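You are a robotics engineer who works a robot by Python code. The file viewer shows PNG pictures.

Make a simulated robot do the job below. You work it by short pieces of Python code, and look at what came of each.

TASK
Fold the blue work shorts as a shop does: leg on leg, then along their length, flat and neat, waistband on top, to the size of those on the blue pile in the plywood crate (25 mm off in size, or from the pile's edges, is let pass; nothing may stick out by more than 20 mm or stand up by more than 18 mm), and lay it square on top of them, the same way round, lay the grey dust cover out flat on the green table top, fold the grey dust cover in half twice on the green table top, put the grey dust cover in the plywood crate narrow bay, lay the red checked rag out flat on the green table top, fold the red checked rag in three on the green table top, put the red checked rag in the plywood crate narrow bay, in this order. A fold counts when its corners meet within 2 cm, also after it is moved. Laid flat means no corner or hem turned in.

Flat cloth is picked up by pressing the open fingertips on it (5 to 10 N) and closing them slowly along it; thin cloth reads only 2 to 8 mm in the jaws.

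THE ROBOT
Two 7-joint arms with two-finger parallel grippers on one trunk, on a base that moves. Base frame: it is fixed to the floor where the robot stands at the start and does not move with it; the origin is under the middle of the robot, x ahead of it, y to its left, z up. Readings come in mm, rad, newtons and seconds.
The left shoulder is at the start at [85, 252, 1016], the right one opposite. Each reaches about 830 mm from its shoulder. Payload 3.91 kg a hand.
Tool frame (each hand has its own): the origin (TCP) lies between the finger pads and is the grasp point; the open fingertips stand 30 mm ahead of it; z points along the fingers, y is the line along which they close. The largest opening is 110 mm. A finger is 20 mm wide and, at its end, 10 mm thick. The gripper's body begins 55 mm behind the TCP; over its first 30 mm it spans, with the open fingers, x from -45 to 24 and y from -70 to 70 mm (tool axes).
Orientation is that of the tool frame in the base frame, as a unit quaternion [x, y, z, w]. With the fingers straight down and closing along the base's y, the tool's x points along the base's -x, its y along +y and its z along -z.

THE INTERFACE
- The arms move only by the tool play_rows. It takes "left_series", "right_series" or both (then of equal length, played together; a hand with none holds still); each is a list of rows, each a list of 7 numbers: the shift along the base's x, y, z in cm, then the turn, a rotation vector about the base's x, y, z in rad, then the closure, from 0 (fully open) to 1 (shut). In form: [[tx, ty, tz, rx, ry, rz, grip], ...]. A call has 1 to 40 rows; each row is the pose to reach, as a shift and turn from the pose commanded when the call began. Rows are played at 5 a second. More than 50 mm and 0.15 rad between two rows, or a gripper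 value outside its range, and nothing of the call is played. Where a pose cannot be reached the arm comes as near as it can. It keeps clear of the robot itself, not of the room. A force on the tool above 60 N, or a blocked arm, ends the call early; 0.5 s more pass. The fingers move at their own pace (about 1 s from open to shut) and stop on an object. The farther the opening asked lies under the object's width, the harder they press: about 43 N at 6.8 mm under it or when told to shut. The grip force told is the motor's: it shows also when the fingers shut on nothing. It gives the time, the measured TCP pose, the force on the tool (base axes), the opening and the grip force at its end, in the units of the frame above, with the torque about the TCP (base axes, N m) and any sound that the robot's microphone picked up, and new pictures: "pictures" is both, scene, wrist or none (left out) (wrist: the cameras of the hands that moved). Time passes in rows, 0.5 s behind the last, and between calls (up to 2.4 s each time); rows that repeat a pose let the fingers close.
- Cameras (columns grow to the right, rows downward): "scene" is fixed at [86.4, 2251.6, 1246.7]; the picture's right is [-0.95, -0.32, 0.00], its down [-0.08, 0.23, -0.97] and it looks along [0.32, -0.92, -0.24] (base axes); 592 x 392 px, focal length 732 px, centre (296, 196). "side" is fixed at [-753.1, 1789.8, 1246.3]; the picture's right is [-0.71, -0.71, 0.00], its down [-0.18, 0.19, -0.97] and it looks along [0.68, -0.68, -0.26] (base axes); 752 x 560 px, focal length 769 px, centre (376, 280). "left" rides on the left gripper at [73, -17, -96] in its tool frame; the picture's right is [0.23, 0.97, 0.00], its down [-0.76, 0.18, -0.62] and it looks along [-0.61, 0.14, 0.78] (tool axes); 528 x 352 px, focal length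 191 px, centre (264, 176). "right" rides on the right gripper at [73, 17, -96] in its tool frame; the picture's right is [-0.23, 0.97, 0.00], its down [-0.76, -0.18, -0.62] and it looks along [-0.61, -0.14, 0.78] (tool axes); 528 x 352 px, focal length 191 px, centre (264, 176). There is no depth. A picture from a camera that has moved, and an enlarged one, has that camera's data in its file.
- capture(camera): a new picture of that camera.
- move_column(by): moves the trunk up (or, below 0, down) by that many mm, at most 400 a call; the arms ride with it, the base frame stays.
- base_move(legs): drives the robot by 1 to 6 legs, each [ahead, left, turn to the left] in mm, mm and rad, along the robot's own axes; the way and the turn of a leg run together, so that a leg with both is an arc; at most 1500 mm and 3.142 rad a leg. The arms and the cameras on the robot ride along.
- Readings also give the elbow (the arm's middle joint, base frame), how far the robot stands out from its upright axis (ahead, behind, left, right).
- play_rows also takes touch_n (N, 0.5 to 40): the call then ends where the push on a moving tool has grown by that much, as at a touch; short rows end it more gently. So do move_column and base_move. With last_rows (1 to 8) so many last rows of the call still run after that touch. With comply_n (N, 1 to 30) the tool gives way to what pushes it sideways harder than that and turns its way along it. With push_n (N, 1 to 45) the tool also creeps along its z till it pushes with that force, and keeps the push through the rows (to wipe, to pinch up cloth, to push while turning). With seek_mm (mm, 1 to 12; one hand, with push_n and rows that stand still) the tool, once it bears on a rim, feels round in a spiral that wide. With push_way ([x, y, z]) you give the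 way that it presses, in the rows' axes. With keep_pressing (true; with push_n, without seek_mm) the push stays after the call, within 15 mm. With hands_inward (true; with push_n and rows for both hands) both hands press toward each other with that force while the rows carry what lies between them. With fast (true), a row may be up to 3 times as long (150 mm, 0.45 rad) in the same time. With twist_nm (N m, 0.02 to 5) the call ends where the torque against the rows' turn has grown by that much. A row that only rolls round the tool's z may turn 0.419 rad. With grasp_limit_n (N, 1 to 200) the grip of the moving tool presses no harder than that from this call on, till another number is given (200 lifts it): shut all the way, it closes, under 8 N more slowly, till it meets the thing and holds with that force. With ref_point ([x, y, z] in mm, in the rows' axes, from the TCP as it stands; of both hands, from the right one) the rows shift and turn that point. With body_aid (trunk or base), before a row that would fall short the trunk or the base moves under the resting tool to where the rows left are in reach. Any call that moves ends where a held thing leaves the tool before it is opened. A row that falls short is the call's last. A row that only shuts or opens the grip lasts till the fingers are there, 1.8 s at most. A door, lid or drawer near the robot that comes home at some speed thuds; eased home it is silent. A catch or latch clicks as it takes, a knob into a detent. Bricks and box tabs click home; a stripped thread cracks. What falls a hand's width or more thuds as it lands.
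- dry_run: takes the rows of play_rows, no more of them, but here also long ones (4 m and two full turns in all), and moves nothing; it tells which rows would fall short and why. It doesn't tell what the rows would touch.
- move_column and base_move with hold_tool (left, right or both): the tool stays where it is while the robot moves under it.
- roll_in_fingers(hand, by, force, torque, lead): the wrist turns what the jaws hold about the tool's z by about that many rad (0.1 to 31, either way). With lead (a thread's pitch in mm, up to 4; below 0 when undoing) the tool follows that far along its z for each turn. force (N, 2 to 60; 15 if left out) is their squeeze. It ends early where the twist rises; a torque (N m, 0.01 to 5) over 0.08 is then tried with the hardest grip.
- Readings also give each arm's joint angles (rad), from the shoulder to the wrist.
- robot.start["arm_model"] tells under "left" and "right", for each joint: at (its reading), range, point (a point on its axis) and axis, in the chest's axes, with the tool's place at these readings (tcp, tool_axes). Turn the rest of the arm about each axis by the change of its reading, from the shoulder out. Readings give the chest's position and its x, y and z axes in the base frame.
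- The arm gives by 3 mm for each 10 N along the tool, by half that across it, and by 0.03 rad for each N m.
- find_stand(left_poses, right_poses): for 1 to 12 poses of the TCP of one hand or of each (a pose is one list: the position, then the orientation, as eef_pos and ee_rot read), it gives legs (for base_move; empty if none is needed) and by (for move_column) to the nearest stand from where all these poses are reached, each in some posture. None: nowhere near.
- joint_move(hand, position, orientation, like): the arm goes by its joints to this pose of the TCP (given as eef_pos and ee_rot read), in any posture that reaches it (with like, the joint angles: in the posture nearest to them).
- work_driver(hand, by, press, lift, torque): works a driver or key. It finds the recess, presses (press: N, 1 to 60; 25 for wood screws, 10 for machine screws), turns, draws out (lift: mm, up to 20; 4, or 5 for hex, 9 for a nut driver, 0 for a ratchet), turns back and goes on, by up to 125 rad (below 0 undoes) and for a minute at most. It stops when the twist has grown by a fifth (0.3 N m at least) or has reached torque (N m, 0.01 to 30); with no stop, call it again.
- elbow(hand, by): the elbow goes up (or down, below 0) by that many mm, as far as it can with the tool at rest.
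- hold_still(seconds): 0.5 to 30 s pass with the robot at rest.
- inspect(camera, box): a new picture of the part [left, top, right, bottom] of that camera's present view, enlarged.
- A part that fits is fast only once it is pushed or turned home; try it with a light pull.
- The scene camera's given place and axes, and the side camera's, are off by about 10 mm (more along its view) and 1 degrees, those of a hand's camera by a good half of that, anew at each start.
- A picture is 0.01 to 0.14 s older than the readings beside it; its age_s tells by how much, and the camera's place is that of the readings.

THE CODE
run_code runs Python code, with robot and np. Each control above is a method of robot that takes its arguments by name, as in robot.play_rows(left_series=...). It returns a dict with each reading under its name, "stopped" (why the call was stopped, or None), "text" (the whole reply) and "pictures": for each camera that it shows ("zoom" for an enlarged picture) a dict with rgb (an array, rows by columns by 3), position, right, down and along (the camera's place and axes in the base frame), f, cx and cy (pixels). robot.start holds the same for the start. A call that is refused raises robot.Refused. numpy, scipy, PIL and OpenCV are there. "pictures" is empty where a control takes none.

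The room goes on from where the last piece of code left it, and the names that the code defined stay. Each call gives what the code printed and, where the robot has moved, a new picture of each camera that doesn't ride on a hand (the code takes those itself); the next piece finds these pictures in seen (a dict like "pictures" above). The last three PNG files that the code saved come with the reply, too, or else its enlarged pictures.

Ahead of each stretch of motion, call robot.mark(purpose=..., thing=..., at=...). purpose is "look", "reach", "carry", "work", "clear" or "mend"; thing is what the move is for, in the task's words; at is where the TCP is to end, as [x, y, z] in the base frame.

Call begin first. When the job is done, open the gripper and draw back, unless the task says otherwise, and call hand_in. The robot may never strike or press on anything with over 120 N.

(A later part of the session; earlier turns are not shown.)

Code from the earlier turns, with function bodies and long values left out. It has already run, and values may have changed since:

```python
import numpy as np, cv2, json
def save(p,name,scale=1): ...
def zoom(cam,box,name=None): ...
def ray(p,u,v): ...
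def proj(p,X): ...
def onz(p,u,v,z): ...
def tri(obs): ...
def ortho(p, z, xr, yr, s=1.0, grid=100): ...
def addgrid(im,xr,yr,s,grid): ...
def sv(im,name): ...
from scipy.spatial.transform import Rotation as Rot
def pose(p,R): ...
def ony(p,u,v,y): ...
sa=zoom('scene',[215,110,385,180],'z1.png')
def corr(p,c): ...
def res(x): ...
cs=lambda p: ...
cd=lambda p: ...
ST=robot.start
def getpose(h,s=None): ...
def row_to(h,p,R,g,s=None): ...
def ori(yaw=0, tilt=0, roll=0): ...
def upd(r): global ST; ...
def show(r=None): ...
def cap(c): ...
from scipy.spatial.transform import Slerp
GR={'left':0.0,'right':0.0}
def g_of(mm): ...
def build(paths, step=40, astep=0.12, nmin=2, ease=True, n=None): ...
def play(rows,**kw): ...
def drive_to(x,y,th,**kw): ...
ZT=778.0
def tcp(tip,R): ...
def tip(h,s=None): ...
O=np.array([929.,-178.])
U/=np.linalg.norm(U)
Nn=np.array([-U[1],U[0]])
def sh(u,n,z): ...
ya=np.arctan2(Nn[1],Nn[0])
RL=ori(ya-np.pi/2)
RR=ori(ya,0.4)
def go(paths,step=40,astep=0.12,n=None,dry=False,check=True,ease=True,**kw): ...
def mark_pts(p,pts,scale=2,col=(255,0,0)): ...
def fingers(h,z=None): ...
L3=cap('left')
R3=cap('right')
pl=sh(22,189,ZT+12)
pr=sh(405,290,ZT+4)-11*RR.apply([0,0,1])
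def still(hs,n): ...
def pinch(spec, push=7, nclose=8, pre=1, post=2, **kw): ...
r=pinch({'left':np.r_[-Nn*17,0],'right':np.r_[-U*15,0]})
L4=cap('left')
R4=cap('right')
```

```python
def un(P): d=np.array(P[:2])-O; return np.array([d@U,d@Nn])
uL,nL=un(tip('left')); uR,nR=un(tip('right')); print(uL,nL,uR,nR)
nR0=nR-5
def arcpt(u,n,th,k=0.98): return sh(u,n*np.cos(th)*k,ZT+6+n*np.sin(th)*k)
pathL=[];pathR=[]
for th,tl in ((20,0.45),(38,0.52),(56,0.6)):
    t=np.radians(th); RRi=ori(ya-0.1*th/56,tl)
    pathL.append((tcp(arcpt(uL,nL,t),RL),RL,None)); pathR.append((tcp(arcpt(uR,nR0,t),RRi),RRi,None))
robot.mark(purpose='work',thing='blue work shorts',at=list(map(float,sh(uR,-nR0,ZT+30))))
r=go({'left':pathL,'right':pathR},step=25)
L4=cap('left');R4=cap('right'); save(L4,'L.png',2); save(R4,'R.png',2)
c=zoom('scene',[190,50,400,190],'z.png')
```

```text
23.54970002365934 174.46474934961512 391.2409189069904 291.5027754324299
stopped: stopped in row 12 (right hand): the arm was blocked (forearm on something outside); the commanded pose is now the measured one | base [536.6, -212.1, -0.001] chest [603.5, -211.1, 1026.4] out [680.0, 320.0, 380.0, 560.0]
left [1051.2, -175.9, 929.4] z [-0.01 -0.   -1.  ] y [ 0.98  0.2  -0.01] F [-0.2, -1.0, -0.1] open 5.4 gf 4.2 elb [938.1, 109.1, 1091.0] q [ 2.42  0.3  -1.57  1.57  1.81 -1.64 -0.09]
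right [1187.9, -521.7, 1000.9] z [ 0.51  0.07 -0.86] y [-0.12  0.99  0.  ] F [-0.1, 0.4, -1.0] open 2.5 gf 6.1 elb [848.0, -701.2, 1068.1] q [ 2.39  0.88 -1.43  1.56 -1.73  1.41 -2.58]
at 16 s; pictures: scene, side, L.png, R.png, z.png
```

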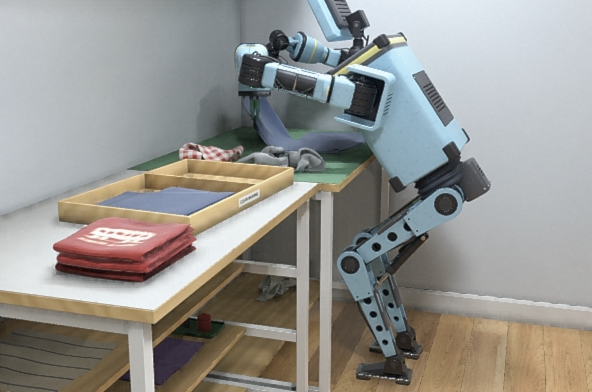

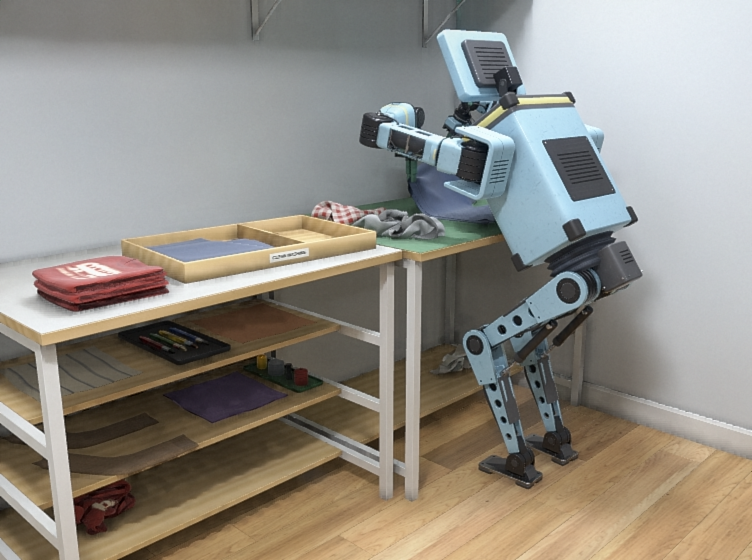

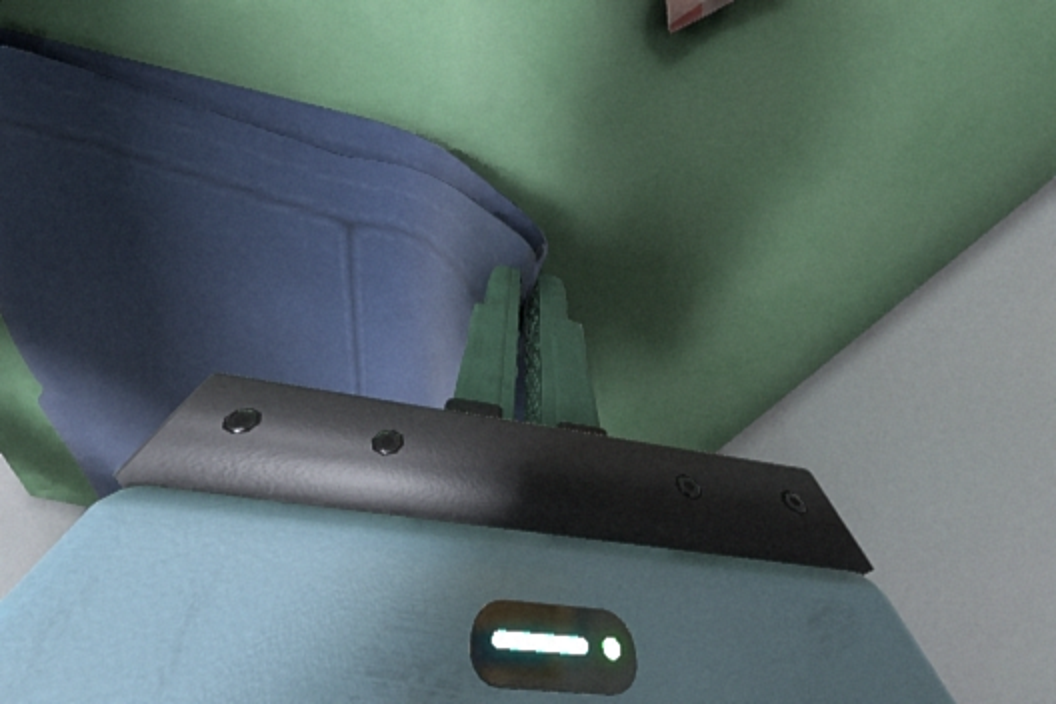

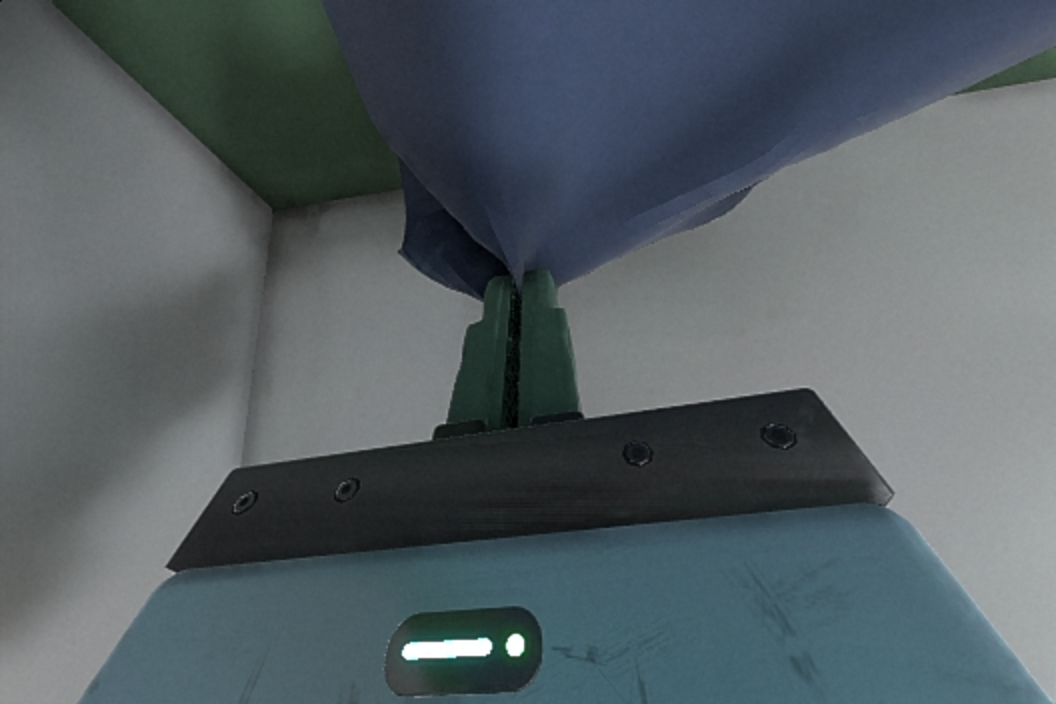

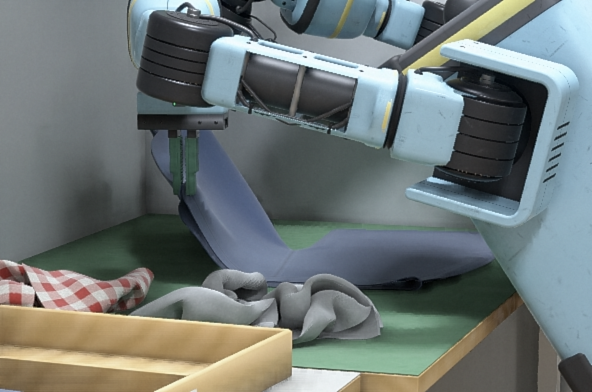

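```python
print('room corner',onz(R4,272/2,210/2,778),onz(R3,160/2,324/2,778))
robot.mark(purpose='mend',thing='blue work shorts',at=ST['right_eef_pos'])
r=upd(robot.elbow(hand='right',by=130)); show(); print(GR)
```

```text
room corner [1331.857 -736.317  778.   ] [1331.005 -728.401  778.   ]
stopped: stopped (right hand): the arm was blocked; the commanded pose is now the measured one | base [536.5, -212.1, -0.001] chest [603.1, -210.6, 1026.5] out [680.0, 320.0, 380.0, 560.0]
left [1051.3, -176.0, 929.6] z [-0.01 -0.   -1.  ] y [ 0.98  0.2  -0.01] F [0.2, -1.0, 0.0] open 5.4 gf 4.3 elb [938.1, 109.1, 1091.0] q [ 2.42  0.3  -1.57  1.57  1.81 -1.64 -0.09]
right [1187.3, -520.7, 1001.2] z [ 0.51  0.07 -0.86] y [-0.12  0.99  0.  ] F [-0.1, 0.2, -1.1] open 2.5 gf 6.6 elb [830.9, -697.2, 1126.0] q [ 2.7   0.86 -1.9   1.56 -1.52  1.19 -2.57]
{'left': 1.0, 'right': 1.0}
at 18 s; pictures: scene, side
```

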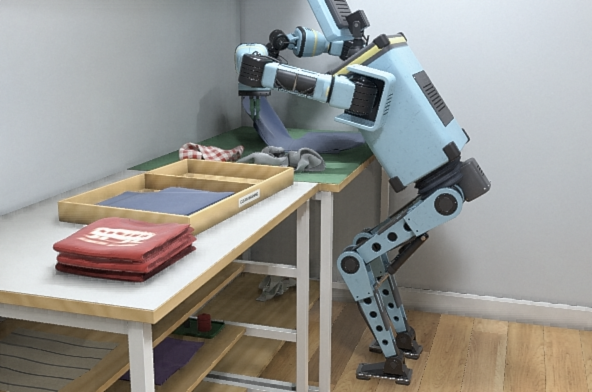

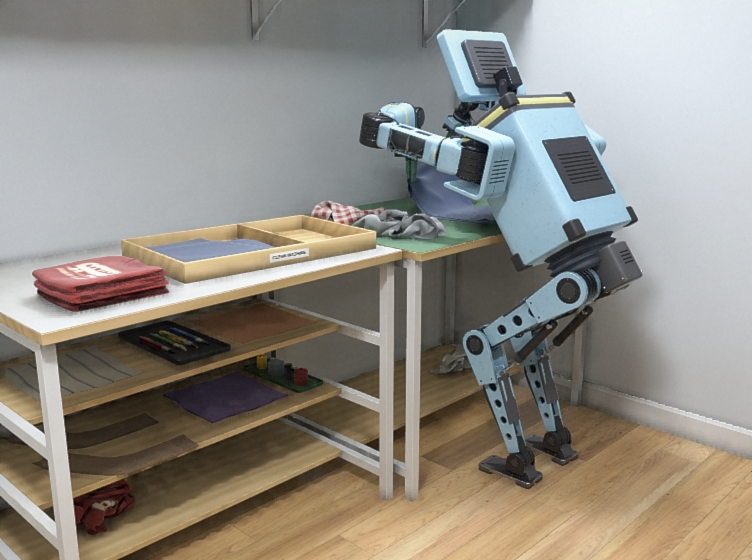

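```python
def shoulder(h,b):
    c,s=np.cos(b[2]),np.sin(b[2]); y=252 if h=='left' else -252
    return np.array([b[0]+c*84-s*y,b[1]+s*84+c*y,1016.])
def elbow_worst(h,b,p,R):
    S=shoulder(h,b); W=np.array(p)-190*R.apply([0,0,1]); d=np.linalg.norm(W-S); a,bb=334.,309.
    if d>a+bb: return d,None
    t=(a*a-bb*bb+d*d)/(2*d); rr=np.sqrt(a*a-t*t); e=(W-S)/d; C=S+t*e
    return round(d),round(C[1]-rr*np.sqrt(1-e[1]**2))
print('now',elbow_worst('right',ST['robot x, y, heading'],*getpose('right')))
b1=np.array([456,-140,0.])
print('after step',elbow_worst('right',b1,*getpose('right')),elbow_worst('left',b1,*getpose('left')))
th=np.radians(60); RR1=ori(ya-0.1,0.6)
A_L,A_R=arcpt(uL,nL,th),arcpt(uR,nR0,th); B_L,B_R=arcpt(uL,nL,np.pi-th),arcpt(uR,nR0,np.pi-th)
print('60deg',elbow_worst('right',b1,tcp(A_R,RR1),RR1),elbow_worst('left',b1,tcp(A_L,RL),RL))
def rigid2(A,B):
    a=(A[1]-A[0])[:2];b=(B[1]-B[0])[:2]; d=np.arctan2(b[1],b[0])-np.arctan2(a[1],a[0]); d=(d+np.pi)%(2*np.pi)-np.pi
    M=np.array([[np.cos(d),-np.sin(d)],[np.sin(d),np.cos(d)]]); t=(B[0]+B[1])[:2]/2-M@(A[0]+A[1])[:2]/2
    return d,M,t
for extra in (0,):
    d,M,t=rigid2([A_L,A_R],[B_L,B_R]); b2=np.r_[M@b1[:2]+t,b1[2]+d]; print('b2',b2)
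    for thd,tl in ((120,0.6),(150,0.75),(175,0.9)):
        t_=np.radians(thd); Rr=ori(ya+d,tl); Rl=ori(ya-np.pi/2+d)
        print(thd,elbow_worst('right',b2,tcp(arcpt(uR,nR0,t_),Rr),Rr),elbow_worst('left',b2,tcp(arcpt(uL,nL,t_),Rl),Rl),arcpt(uR,nR0,t_))
```

```text
now (497, -703)
after step (587, -594) (597, -142)
60deg (540, -641) (578, -164)
b2 [325.787 -11.624  -0.296]
120 (545, -577) (578, -113) [ 868.472 -589.235 1027.156]
150 (433, -611) (539, -128) [ 767.717 -609.489  924.386]
175 (401, -604) (525, -129) [ 731.886 -616.691  808.471]
at 18 s; pictures: none, as the robot has not moved
```

```python
drive_to(456,-140,0,hold_tool='both')
robot.mark(purpose='work',thing='blue work shorts',at=list(map(float,sh(uR,-nR0,ZT+30))))
th5=np.radians(52)
r=go({'left':[(tcp(arcpt(uL,nL,th5),RL),RL,None),(tcp(A_L,RL),RL,None)],'right':[(tcp(arcpt(uR,nR0,th5),RR1),RR1,None),(tcp(A_R,RR1),RR1,None)]},step=25)
L4=cap('left');R4=cap('right'); sv(np.hstack([L4['rgb'],R4['rgb']]),'L.png')
c=zoom('scene',[190,50,400,190],'z.png')
```

```text
stopped: None | base [453.0, -137.8, 0.005] chest [522.8, -139.0, 1026.5] out [760.0, 320.0, 310.0, 520.0]
left [1051.5, -176.0, 929.2] z [-0.01 -0.   -1.  ] y [ 0.98  0.2  -0.01] F [-0.3, -1.2, -0.4] open 5.4 gf 4.6 elb [862.9, 65.2, 1079.9] q [ 2.38 -0.06 -1.57  0.93  1.75 -1.69 -0.37]
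right [1187.2, -521.9, 999.6] z [ 0.51  0.07 -0.86] y [-0.12  0.99  0.  ] F [-0.1, 0.3, -1.1] open 2.5 gf 6.4 elb [791.1, -589.2, 1108.1] q [ 2.56  0.72 -1.82  1.02 -1.41  1.19 -2.97]
stopped: None | base [452.9, -137.7, 0.005] chest [522.4, -138.7, 1027.0] out [700.0, 320.0, 310.0, 570.0]
left [1017.4, -183.9, 962.5] z [ 0.  0. -1.] y [0.98 0.2  0.  ] F [0.0, -0.4, -0.3] open 5.4 gf 4.3 elb [859.9, 75.9, 1100.0] q [ 2.43 -0.02 -1.52  1.08  1.78 -1.72 -0.24]
right [1126.2, -535.2, 1052.1] z [ 0.56  0.06 -0.83] y [-0.1  1.   0. ] F [-0.2, 0.2, -1.0] open 2.5 gf 6.6 elb [740.0, -636.9, 1117.1] q [ 2.67  0.92 -1.75  1.33 -1.52  1.28 -2.82]
at 23 s; pictures: scene, side, L.png, z.png
```

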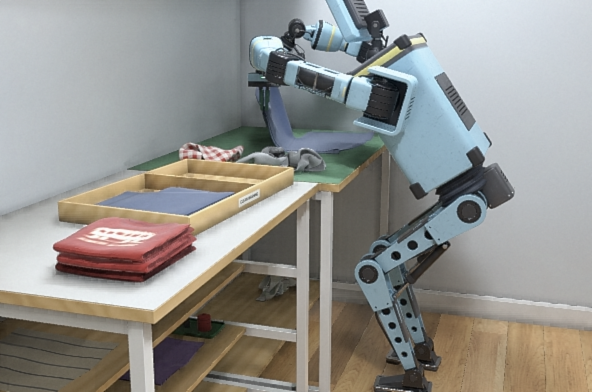

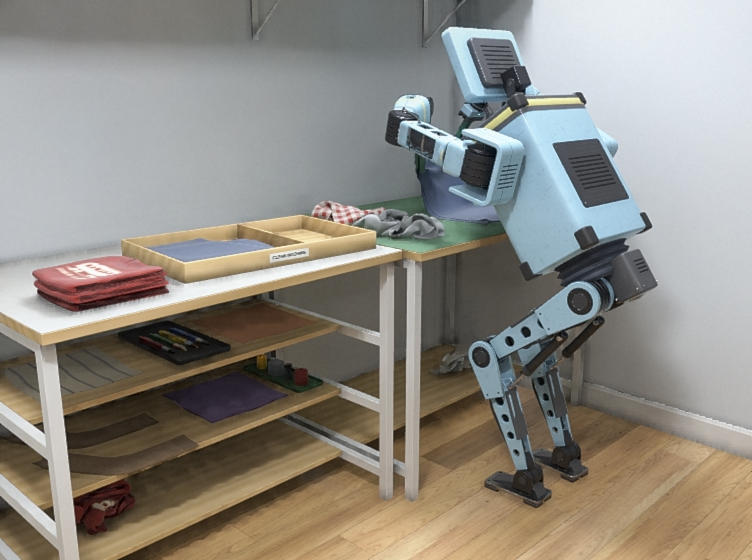

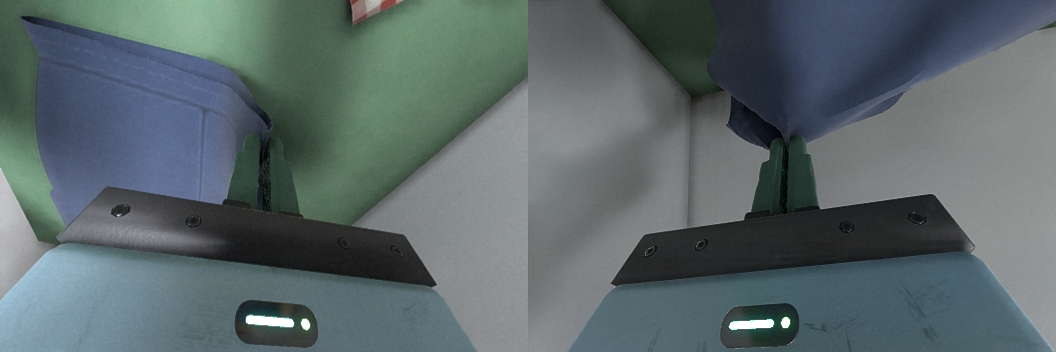

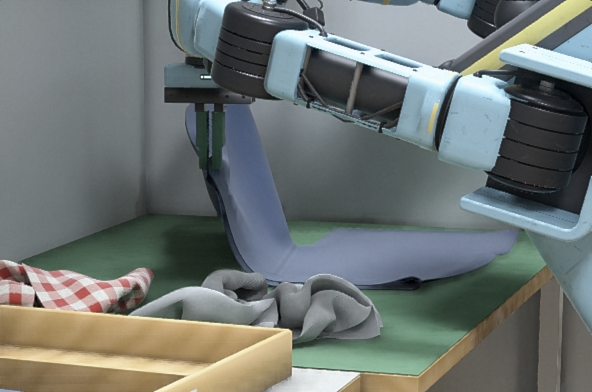

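```python
print('near waist corner now',onz(L4,22,16,785),un(onz(L4,22,16,785)))
d,M,t=rigid2([tip('left'),tip('right')],[B_L,B_R]); b=np.array(ST['robot x, y, heading']); b2=np.r_[M@b[:2]+t,b[2]+d]; print(b2)
drive_to(*b2)
print(un(tip('left')),un(tip('right')))
L5=cap('left');R5=cap('right'); save(L5,'L.png',2); save(R5,'R.png',2)
c=zoom('scene',[220,50,430,190],'z.png')
```

```text
near waist corner now [ 743.063 -220.3    785.   ] [   4.826 -190.626]
[323.019  -9.972  -0.29 ]
stopped: None | base [324.7, -6.9, -0.297] chest [389.5, -29.2, 1026.9] out [700.0, 320.0, 310.0, 570.0]
left [848.4, -218.7, 962.0] z [-0.  0. -1.] y [ 0.99 -0.1  -0.  ] F [-0.4, -0.6, -0.3] open 3.2 gf 42.9 elb [774.9, 76.1, 1098.9] q [ 2.43 -0.02 -1.52  1.08  1.78 -1.73 -0.25]
right [849.8, -586.3, 1051.8] z [ 0.55 -0.11 -0.83] y [0.2  0.98 0.  ] F [0.2, 0.1, -1.0] open 2.5 gf 6.3 elb [450.1, -569.9, 1117.2] q [ 2.67  0.92 -1.75  1.33 -1.52  1.28 -2.82]
[ 23.966 -87.071] [ 391.225 -142.484]
at 28 s; pictures: scene, side, L.png, R.png, z.png
```

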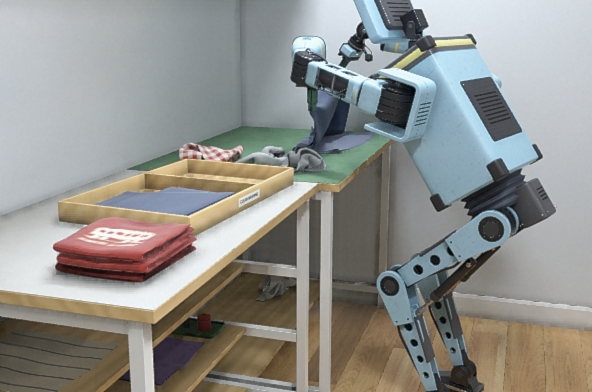

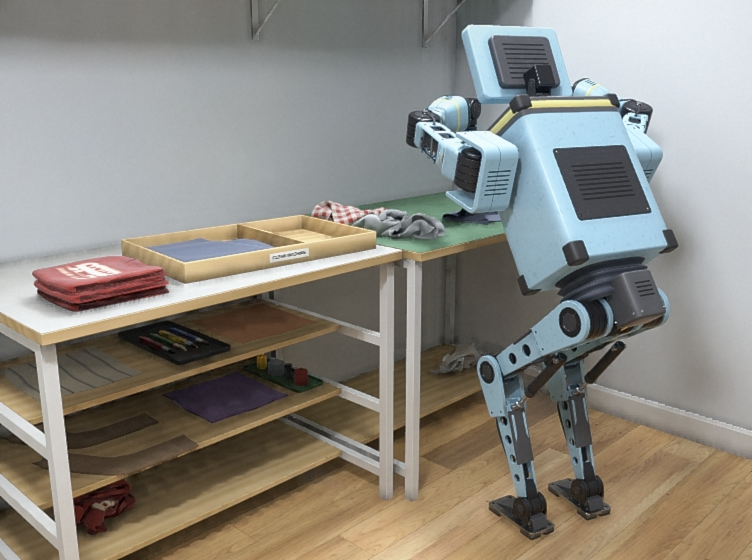

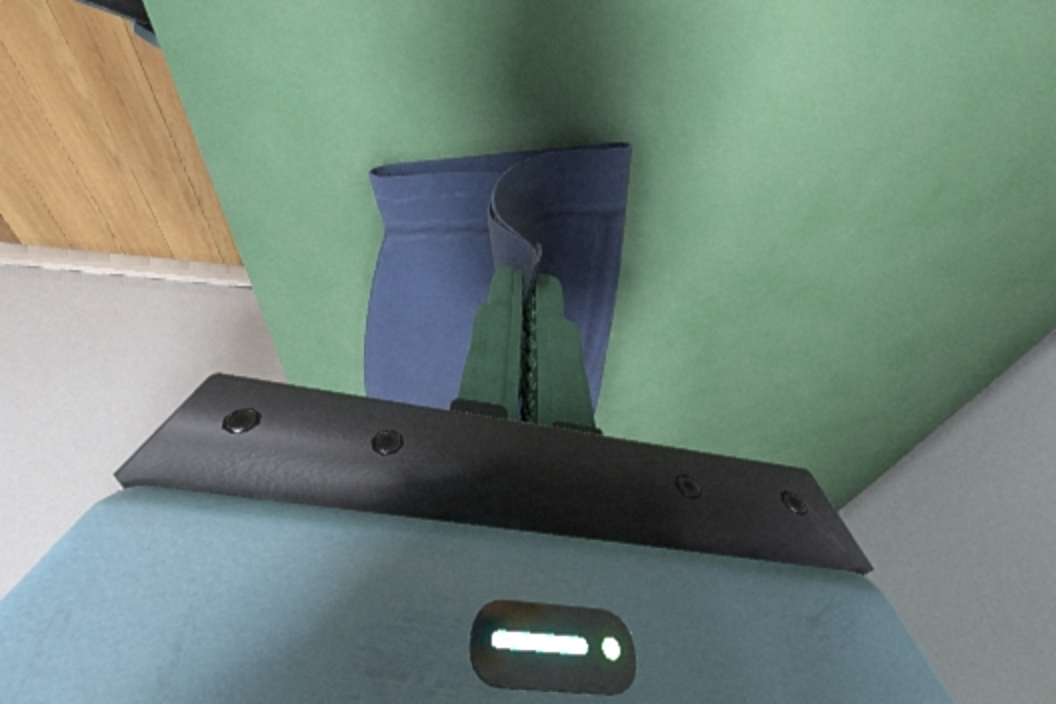

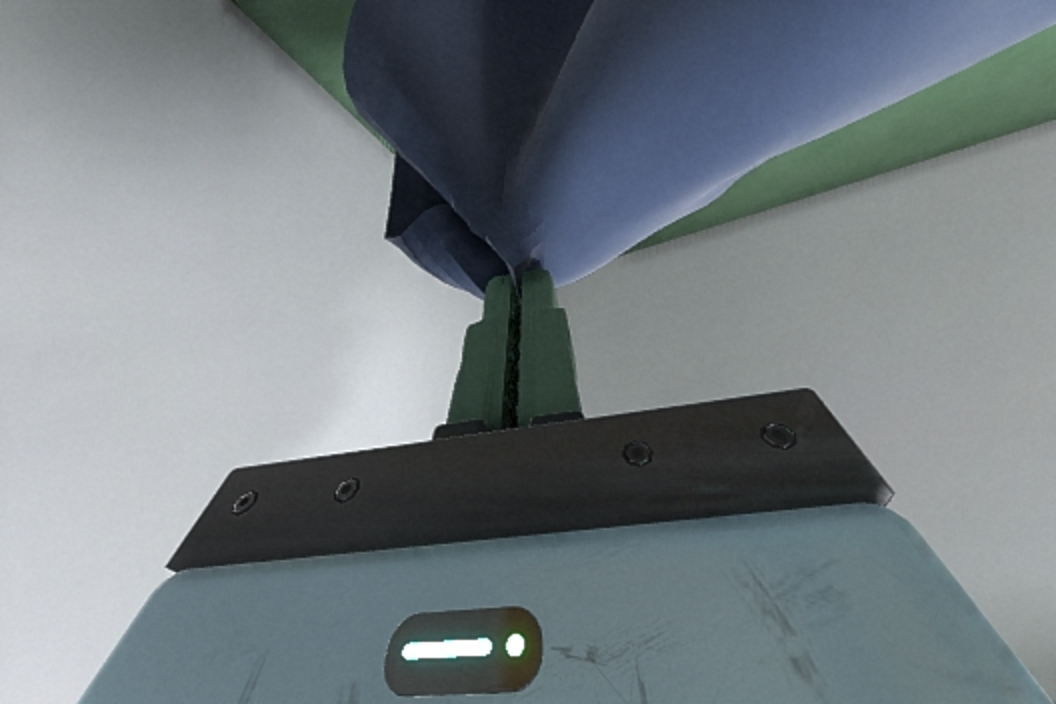

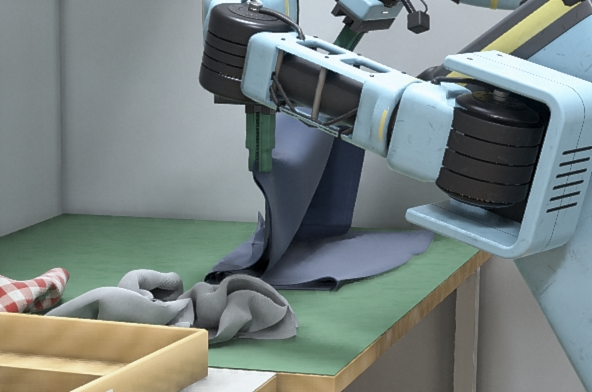

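```python
c=zoom('scene',[270,85,385,165],'z.png')
d_=zoom('side',[420,175,520,245],'z2.png')
l=zoom('left',[150,50,350,210],'z3.png')
print(un(onz(L5,371/2,172/2,785)),un(onz(L5,630/2,143/2,785)))
```

```text
[   5.342 -190.054] [  0.725 -20.123]
at 29 s; pictures: z.png, z2.png, z3.png
```

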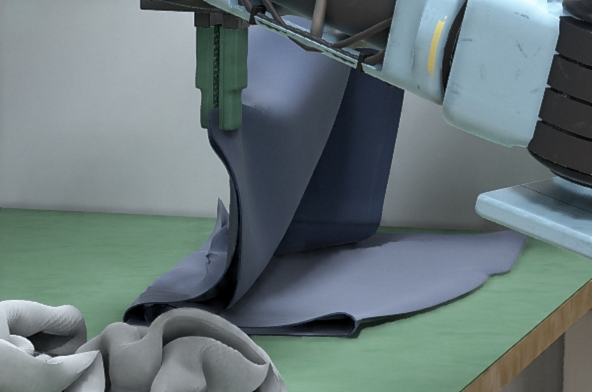

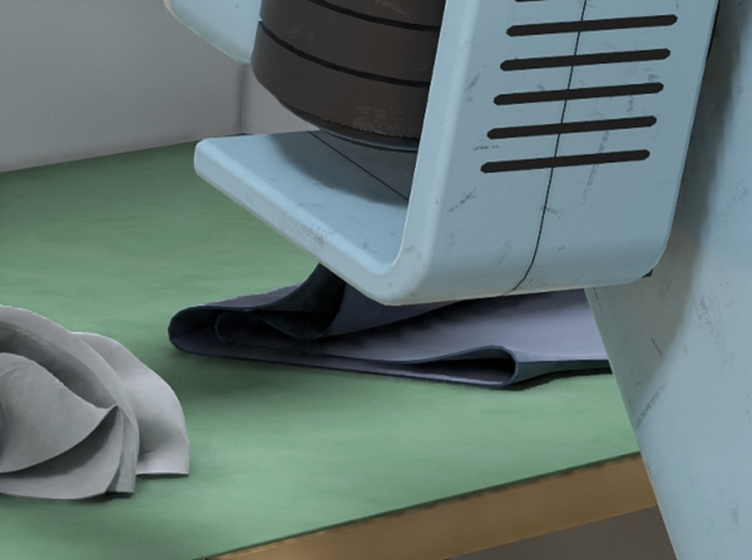

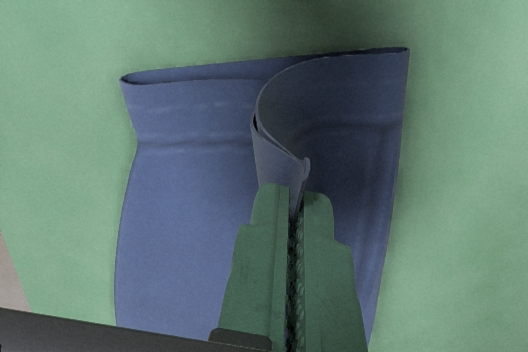

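```python
RL2=ori(ya-np.pi/2-0.12,0,0.35); print(RL2.apply([0,0,1]))
RR2=ori(ya-0.3,0.6)
aL=sh(uL,0,ZT+178); aR=sh(uR,-15,ZT+278)
print(elbow_worst('right',ST['robot x, y, heading'],tcp(aR,RR2),RR2),elbow_worst('left',ST['robot x, y, heading'],tcp(aL,RL2),RL2))
ok=go({'left':[(tcp(aL,RL2),RL2,None)],'right':[(tcp(aR,RR2),RR2,None)]},step=20,dry=True)
```

```text
[ 0.342  0.027 -0.939]
(np.float64(644.2669431144425), None) (582, -104)
DRY 8 right hand would fall short: row 5, 6, 7, 8 (row 5: joint 7 at its end (1 is at the shoulder); short by 9.0 mm and 0.017 rad; another posture of the arm reaches the last pose; with body_aid the robot looks for a place from which the rows are in reach)
at 29 s; pictures: scene, side
```

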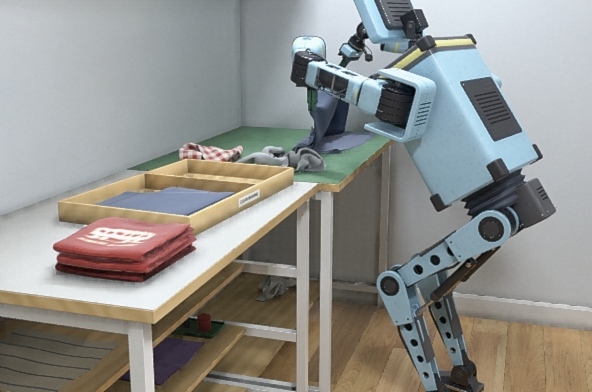

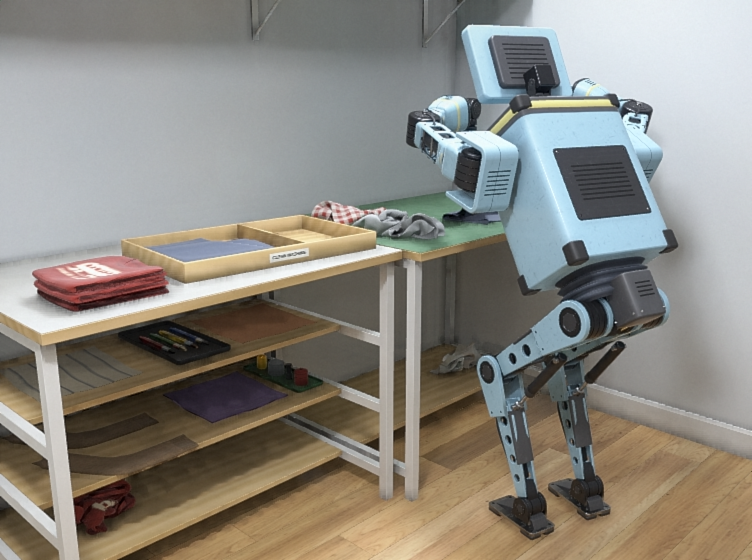

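```python
for yw,tl in ((ya,0.8),(ya,1.0),(ya+0.2,0.9),(ya-0.2,1.0),(ya+0.4,0.9)):
    RR2=ori(yw,tl); print(yw,tl,elbow_worst('right',ST['robot x, y, heading'],tcp(aR,RR2),RR2))
    ok=go({'left':[(tcp(aL,RL2),RL2,None)],'right':[(tcp(aR,RR2),RR2,None)]},step=20,dry=True)
```

```text
0.19837652873278575 0.8 (630, -495)
DRY 8 right hand would fall short: row 3, 4, 5, 6, 7, 8 (row 3: joint 7 at its end (1 is at the shoulder); short by 4.0 mm and 0.017 rad; another posture of the arm reaches the last pose; with body_aid the robot looks for a place from which the rows are in reach)
0.19837652873278575 1.0 (602, -539)
DRY 7 right hand would fall short: row 3, 4, 5, 6, 7 (row 3: joint 7 at its end (1 is at the shoulder); short by 4.0 mm and 0.017 rad; another posture of the arm reaches the last pose; with body_aid the robot looks for a place from which the rows are in reach)
0.39837652873278573 0.9 (641, -478)
DRY 8 right hand would fall short: row 3, 4, 5, 6, 7, 8 (row 3: joint 7 at its end (1 is at the shoulder); short by 14.0 mm and 0.07 rad; another posture of the arm reaches the last pose; with body_aid the robot looks for a place from which the rows are in reach)
-0.001623471267214266 1.0 (580, -545)
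DRY 7 right hand would fall short: row 6, 7 (row 6: joint 7 at its end (1 is at the shoulder); short by 8.0 mm and 0.035 rad; another posture of the arm reaches the last pose; with body_aid the robot looks for a place from which the rows are in reach)
0.5983765287327858 0.9 (np.float64(671.3637780425311), None)
DRY 9 right hand would fall short: row 3, 4, 5, 6, 7, 8, 9 (row 3: joint 7 at its end (1 is at the shoulder); short by 16.0 mm and 0.105 rad; no clear posture reaches the last pose from here; it does with the base 100.0 mm ahead and 0.0 to the left; it does with the tool turned by [-0.262, -0.175, -0.419] rad about the base axes; with body_aid the robot looks for a place from which the rows are in reach)
at 29 s; pictures: scene, side
```

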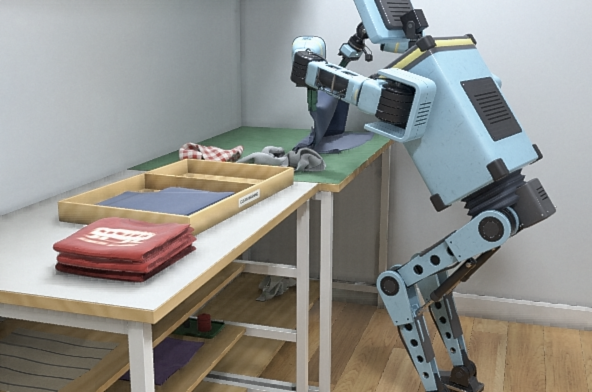

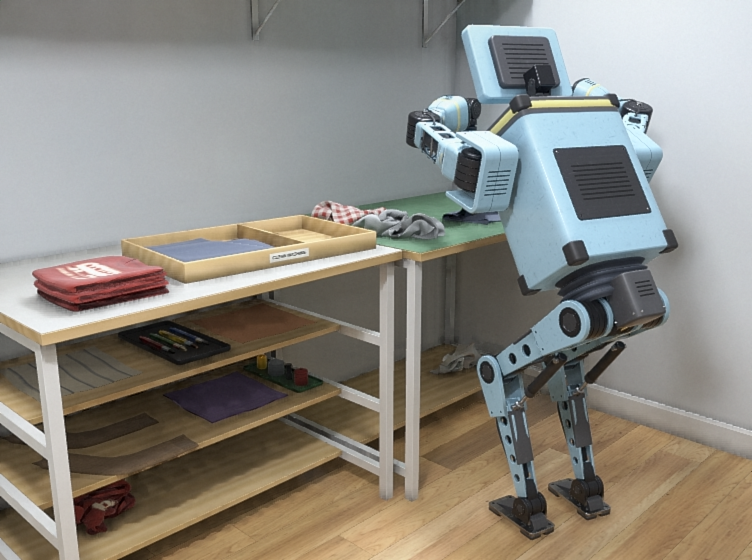

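```python
AM=robot.start['arm_model']
def chest(s=None,b=None):
    s=s or ST
    if b is None: return np.array(s['chest position'],float),np.array(s['chest axes'],float).T
    Rz=Rot.from_rotvec([0,0,b[2]]).as_matrix()
    return Rz@np.array([68.2,0,1027.])+[b[0],b[1],0],Rz@np.array(robot.start['chest axes']).T
def fk(h,q,ch):
    m=AM[h]; R=np.eye(3); t=np.zeros(3); pts=[];axs=[]
    for i in range(7):
        a=np.array(m['axis'][i]);a=a/np.linalg.norm(a);p=np.array(m['point'][i])
        pts.append(R@p+t);axs.append(R@a)
        Ri=Rot.from_rotvec(a*(q[i]-m['at'][i])).as_matrix()
        t=t+R@(p-Ri@p); R=R@Ri
    c,C=ch
    P=C@(R@np.array(m['tcp'])+t)+c; Rt=C@R@np.array(m['tool_axes']).T
    return P,Rot.from_matrix(Rt),np.array(pts)@C.T+c,np.array(axs)@C.T
for h in ('left','right'):
    P,R,pts,_=fk(h,ST[h+'_joint angles'],chest()); print(P-getpose(h)[0],(R*getpose(h)[1].inv()).magnitude(),pts[3],ST[h+'_elbow'])
def ik(h,q,p,R,ch,it=40):
    q=np.array(q,float); lo,hi=np.array(AM[h]['range']).T
    for _ in range(it):
        P,Rc,pts,ax=fk(h,q,ch); e=np.r_[(p-P)/300,(R*Rc.inv()).as_rotvec()]
        if np.linalg.norm(e)<1e-3: break
        J=np.vstack([np.cross(ax,P-pts).T/300,ax.T]); n=np.linalg.norm(e)
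        if n>0.15: e=e*0.15/n
        q=q+J.T@np.linalg.solve(J@J.T+1e-3*np.eye(6),e)
    P,Rc,pts,ax=fk(h,q,ch)
    return q,np.linalg.norm(p-P),pts[3],np.minimum(q-lo,hi-q)
def simpath(h,wps,b=None,q=None,start=None,verbose=True):
    ch=chest(b=b); q=ST[h+'_joint angles'] if q is None else q
    p0,R0_,_,_=fk(h,q,ch); worst=np.full(7,9.); ey=[]; err=0
    for p,R in wps:
        n=int(max(np.linalg.norm(p-p0)/40,(R*R0_.inv()).magnitude()/0.15))+1; sl=Slerp([0,1],Rot.concatenate([R0_,R]))
        for f in np.arange(1,n+1)/n:
            q,e,el,mg=ik(h,q,p0+(p-p0)*f,sl(f),ch); worst=np.minimum(worst,mg); ey.append(el); err=max(err,e)
        p0,R0_=p,R
    ey=np.array(ey)
    if verbose: print(h,'q',q.round(2),'min margin %.2f j%d'%(worst.min(),worst.argmin()+1),'err %.0f'%err,'elbow',el.round(0),'min y %.0f z %.0f'%(ey[:,1].min(),ey[:,2].min()))
    return q
for yw,tl in ((-0.2,0.8),(-0.3,0.8),(-0.3,1.0),(-0.45,0.8)):
    RR2=ori(yw,tl); simpath('right',[(tcp(aR,RR2),RR2)])
    ok=go({'left':[(tcp(aL,RL2),RL2,None)],'right':[(tcp(aR,RR2),RR2,None)]},step=20,dry=True)
```

```text
[-0.347 -0.23  -0.188] 0.002153677295472734 [ 775.423   75.914 1099.285] [774.9, 76.1, 1098.9]
[ 0.066 -0.282 -1.134] 0.00253004344651297 [ 450.03  -570.06  1116.654] [450.1, -569.9, 1117.2]
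right q [ 2.57  0.6  -1.71  0.92 -1.55  1.06 -2.89] min margin 0.11 j7 err 0 elbow [ 541. -511. 1123.] min y -559 z 1120
DRY 8 every row is in reach
right q [ 2.59  0.59 -1.74  0.95 -1.62  1.07 -2.74] min margin 0.21 j7 err 0 elbow [ 543. -507. 1128.] min y -558 z 1121
DRY 8 every row is in reach
right q [ 2.58  0.72 -1.77  1.21 -1.85  0.87 -2.5 ] min margin 0.24 j7 err 0 elbow [ 513. -536. 1116.] min y -564 z 1116
DRY 8 every row is in reach
right q [ 2.61  0.55 -1.79  0.96 -1.71  1.11 -2.53] min margin 0.26 j7 err 0 elbow [ 550. -497. 1134.] min y -557 z 1123
DRY 8 every row is in reach
at 29 s; pictures: scene, side
```

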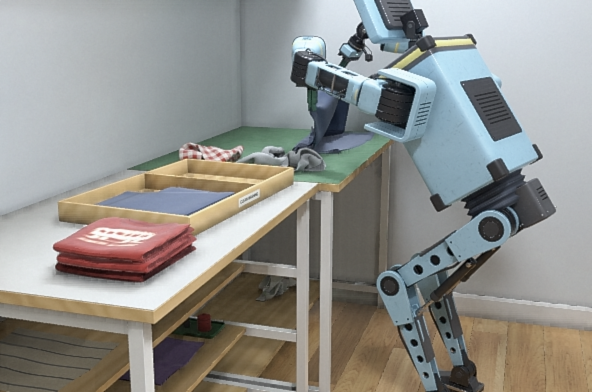

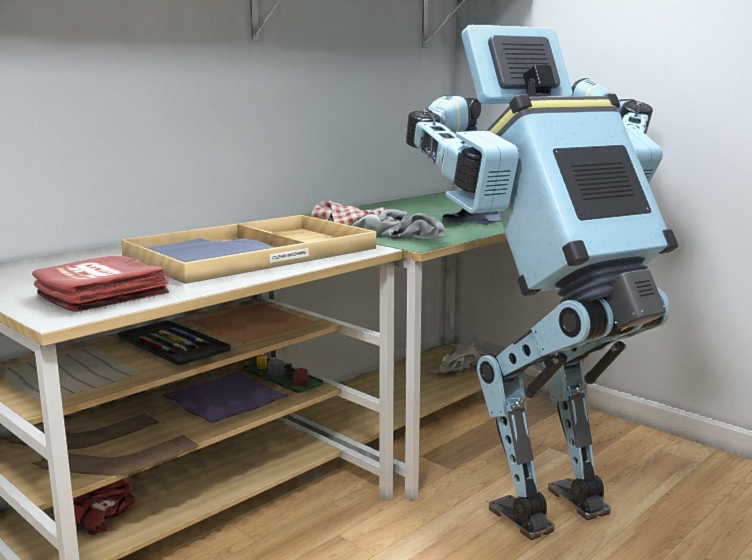

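```python
RR2=ori(-0.2,0.8)
robot.mark(purpose='mend',thing='blue work shorts',at=list(map(float,tcp(aR,RR2))))
r=go({'left':[(tcp(aL,RL2),RL2,None)],'right':[(tcp(aR,RR2),RR2,None)]},step=20)
c=zoom('scene',[255,75,385,165],'z.png')
L5=cap('left');R5=cap('right'); save(L5,'L.png',2); save(R5,'R.png',2)
```

```text
stopped: None | base [324.5, -6.7, -0.297] chest [389.1, -28.8, 1027.0] out [810.0, 320.0, 310.0, 480.0]
left [923.3, -201.3, 984.9] z [ 0.34  0.03 -0.94] y [0.94 0.07 0.35] F [-0.7, -0.6, 0.2] open 3.2 gf 43.0 elb [772.1, 87.1, 1122.9] q [ 2.51  0.   -1.64  1.08  1.54 -1.63 -0.14]
right [970.0, -559.3, 1076.8] z [ 0.7  -0.14 -0.7 ] y [ 0.2   0.98 -0.  ] F [0.1, -0.2, -1.1] open 2.5 gf 6.7 elb [540.8, -510.9, 1120.9] q [ 2.56  0.6  -1.68  0.92 -1.57  1.07 -2.89]
at 32 s; pictures: scene, side, z.png, L.png, R.png
```

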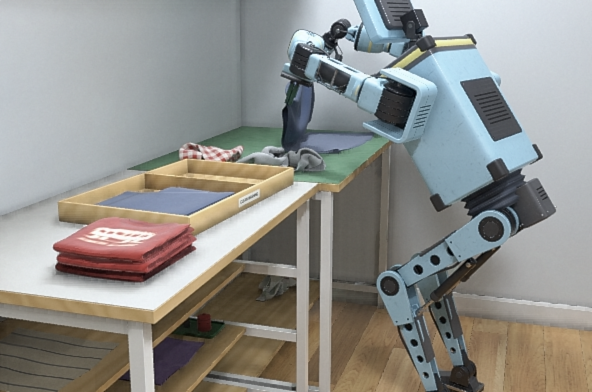

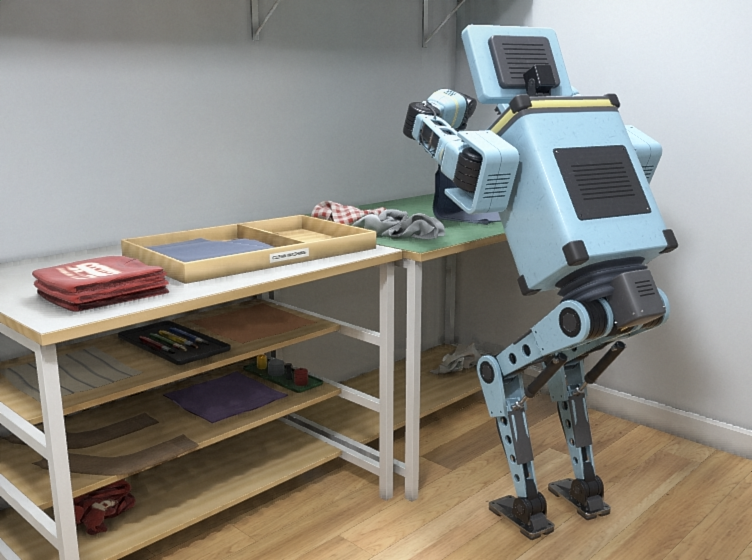

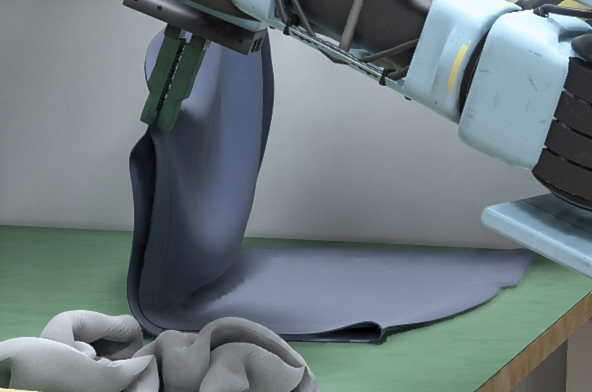

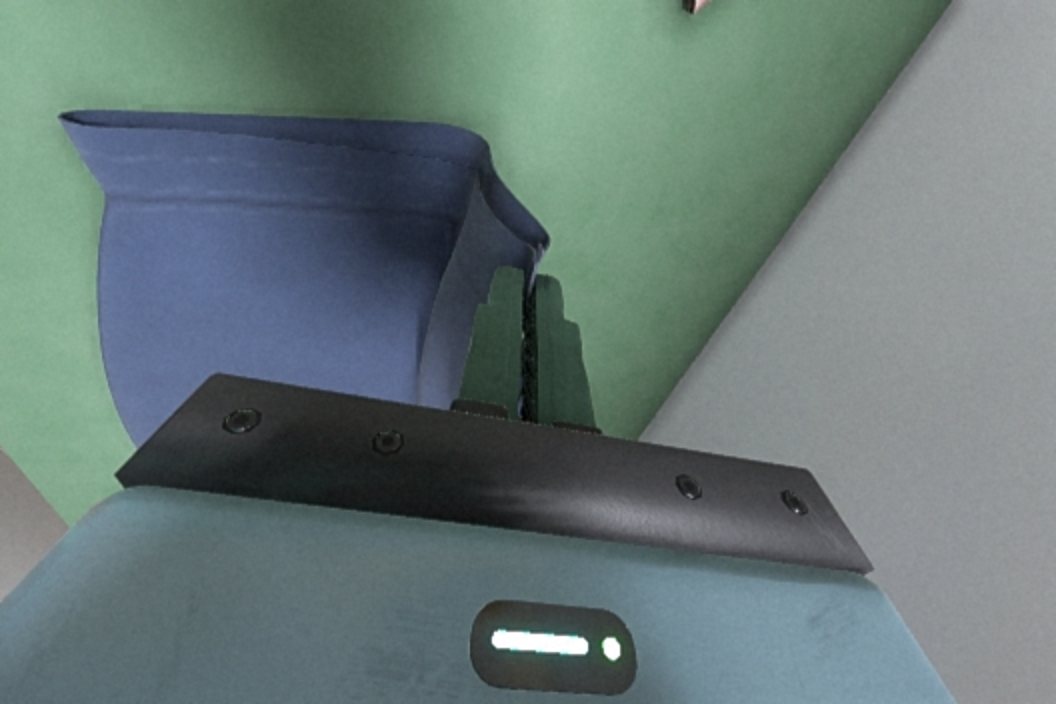

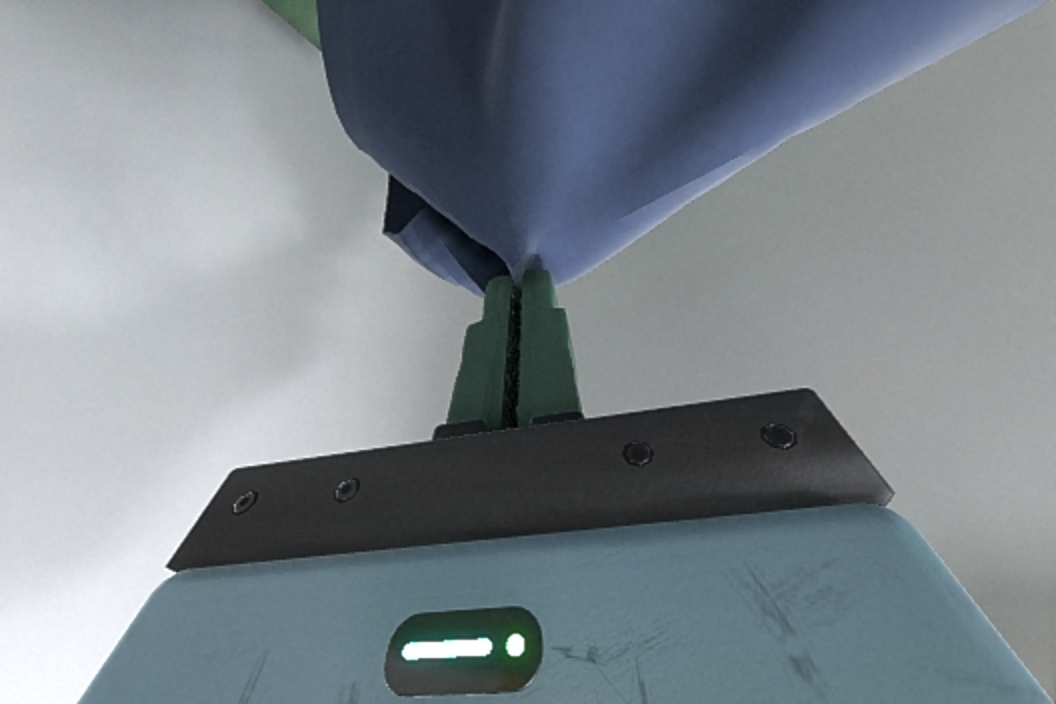

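```python
def onplane(p,u,v,P0,nrm):
    o,d=ray(p,u,v); nrm=np.array(nrm,float); return o+d*((np.array(P0)-o)@nrm)/(d@nrm)
def atu(p,u,v,uu):
    P=onplane(p,u,v,sh(uu,0,0),np.r_[U,0]); return np.r_[un(P),P[2]-ZT].round(0)
print('waist corner',un(onz(L5,60/2,117/2,790)),atu(cs(c),385,340,5),'was',atu(cs(sa),437,226,5))
print('hem corner',atu(cs(c),533,250,465),'was',atu(cs(sa),556,151,465))
print('hanging hem',atu(cs(c),272,80,465),atu(cs(c),240,250,465),'tip',atu(cs(c),157,130,24))
def lay(f):
    pL=sh(uL,0+(-168)*f,ZT+178+(16-178)*f); pR=sh(uR,-15+(-283+15)*f,ZT+278+(18-278)*f)
    Rl=ori(ya-np.pi/2-0.12*(1-f),0,0.35+0.25*f); Rr=ori(-0.2+0.25*f,0.8+0.05*f)
    return (tcp(pL,Rl),Rl),(tcp(pR,Rr),Rr)
W=[lay(f) for f in (0.3,0.6,1.0)]
simpath('left',[w[0] for w in W]);simpath('right',[w[1] for w in W])
print(go({'left':[(*w[0],None) for w in W],'right':[(*w[1],None) for w in W]},step=22,dry=True))
```

```text
waist corner [   5.158 -186.969] [   5. -196.    5.] was [   5. -197.    3.]
hem corner [ 465. -310.   12.] was [ 465. -311.   13.]
hanging hem [465. -59. 168.] [465. -30.   5.] tip [ 24.  -6. 170.]
left q [ 2.37 -0.22 -1.86  1.56  1.31 -1.63  0.72] min margin 0.18 j2 err 0 elbow [ 749.   17. 1069.] min y 17 z 1069
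right q [ 2.26  1.56 -1.88  1.87 -1.59  0.5  -3.2 ] min margin -0.20 j7 err 0 elbow [ 263. -602. 1009.] min y -608 z 1009
DRY 20 right hand would fall short: row 18, 19, 20 (row 18: joint 1, 3, 7 at its end (1 is at the shoulder); short by 16.0 mm and 0.017 rad; another posture of the arm reaches the last pose; with body_aid the robot looks for a place from which the rows are in reach)
False
at 33 s; pictures: scene, side
```

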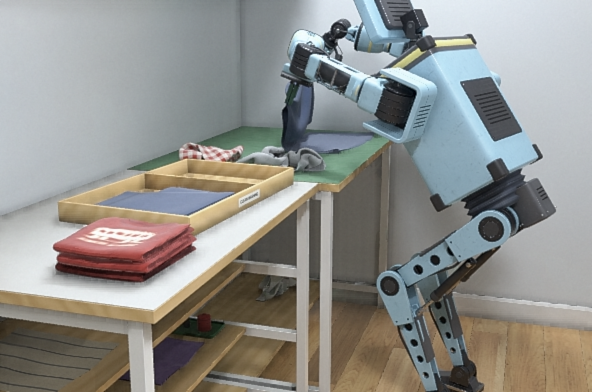

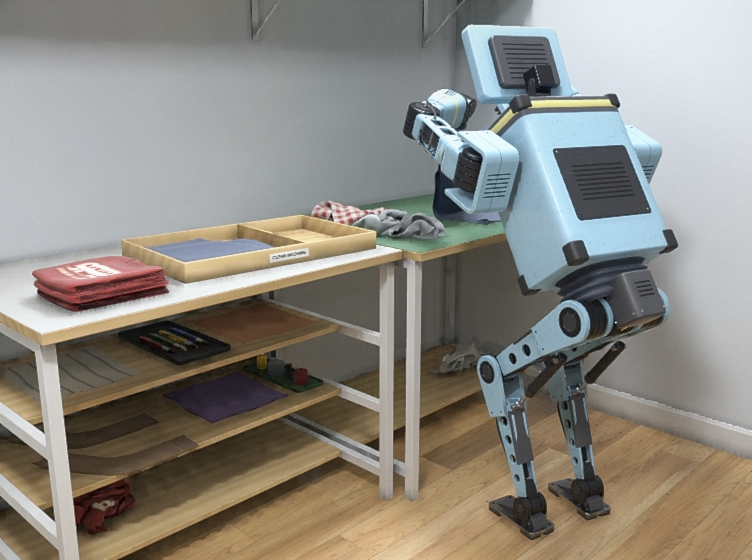

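```python
def lay(f):
    pL=sh(uL,0+(-168)*f,ZT+178+(16-178)*f); pR=sh(uR,-15+(-286+15)*f,ZT+278+(18-278)*f)
    Rl=ori(ya-np.pi/2-0.12*(1-f),0,0.35+0.15*f); Rr=ori(-0.2-0.02*f,0.8-0.05*f)
    return (tcp(pL,Rl),Rl),(tcp(pR,Rr),Rr)
W=[lay(f) for f in (0.3,0.6,1.0)]
simpath('left',[w[0] for w in W]);simpath('right',[w[1] for w in W])
ok=go({'left':[(*w[0],None) for w in W],'right':[(*w[1],None) for w in W]},step=22,dry=True)
if ok:
    W=[lay(f) for f in (0.3,0.6,0.9)]
    robot.mark(purpose='work',thing='blue work shorts',at=list(map(float,lay(1)[1][0])))
    go({'left':[(*w[0],None) for w in W],'right':[(*w[1],None) for w in W]},step=20)
    c=zoom('scene',[265,95,395,180],'z.png')
    L5=cap('left');R5=cap('right'); save(L5,'L.png',2); save(R5,'R.png',2)
```

```text
left q [ 2.36 -0.18 -1.82  1.55  1.36 -1.6   0.66] min margin 0.22 j2 err 0 elbow [ 757.   29. 1066.] min y 29 z 1066
right q [ 2.35  1.52 -1.93  1.98 -2.03  0.72 -2.55] min margin 0.21 j7 err 0 elbow [ 276. -604. 1013.] min y -608 z 1013
DRY 20 every row is in reach
stopped: None | base [324.5, -6.7, -0.297] chest [389.3, -29.0, 1026.5] out [600.0, 320.0, 310.0, 640.0]
left [771.3, -234.0, 835.9] z [ 0.45  0.09 -0.89] y [0.87 0.16 0.46] F [-0.3, -0.6, 0.7] open 3.2 gf 42.8 elb [763.1, 40.9, 1072.9] q [ 2.38 -0.14 -1.8   1.54  1.38 -1.59  0.6 ]
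right [732.7, -608.3, 844.5] z [ 0.67 -0.15 -0.72] y [0.21 0.98 0.  ] F [0.8, 0.1, -0.5] open 2.5 gf 6.5 elb [298.9, -607.0, 1019.1] q [ 2.36  1.45 -1.86  1.94 -1.99  0.77 -2.55]
at 38 s; pictures: scene, side, z.png, L.png, R.png
```

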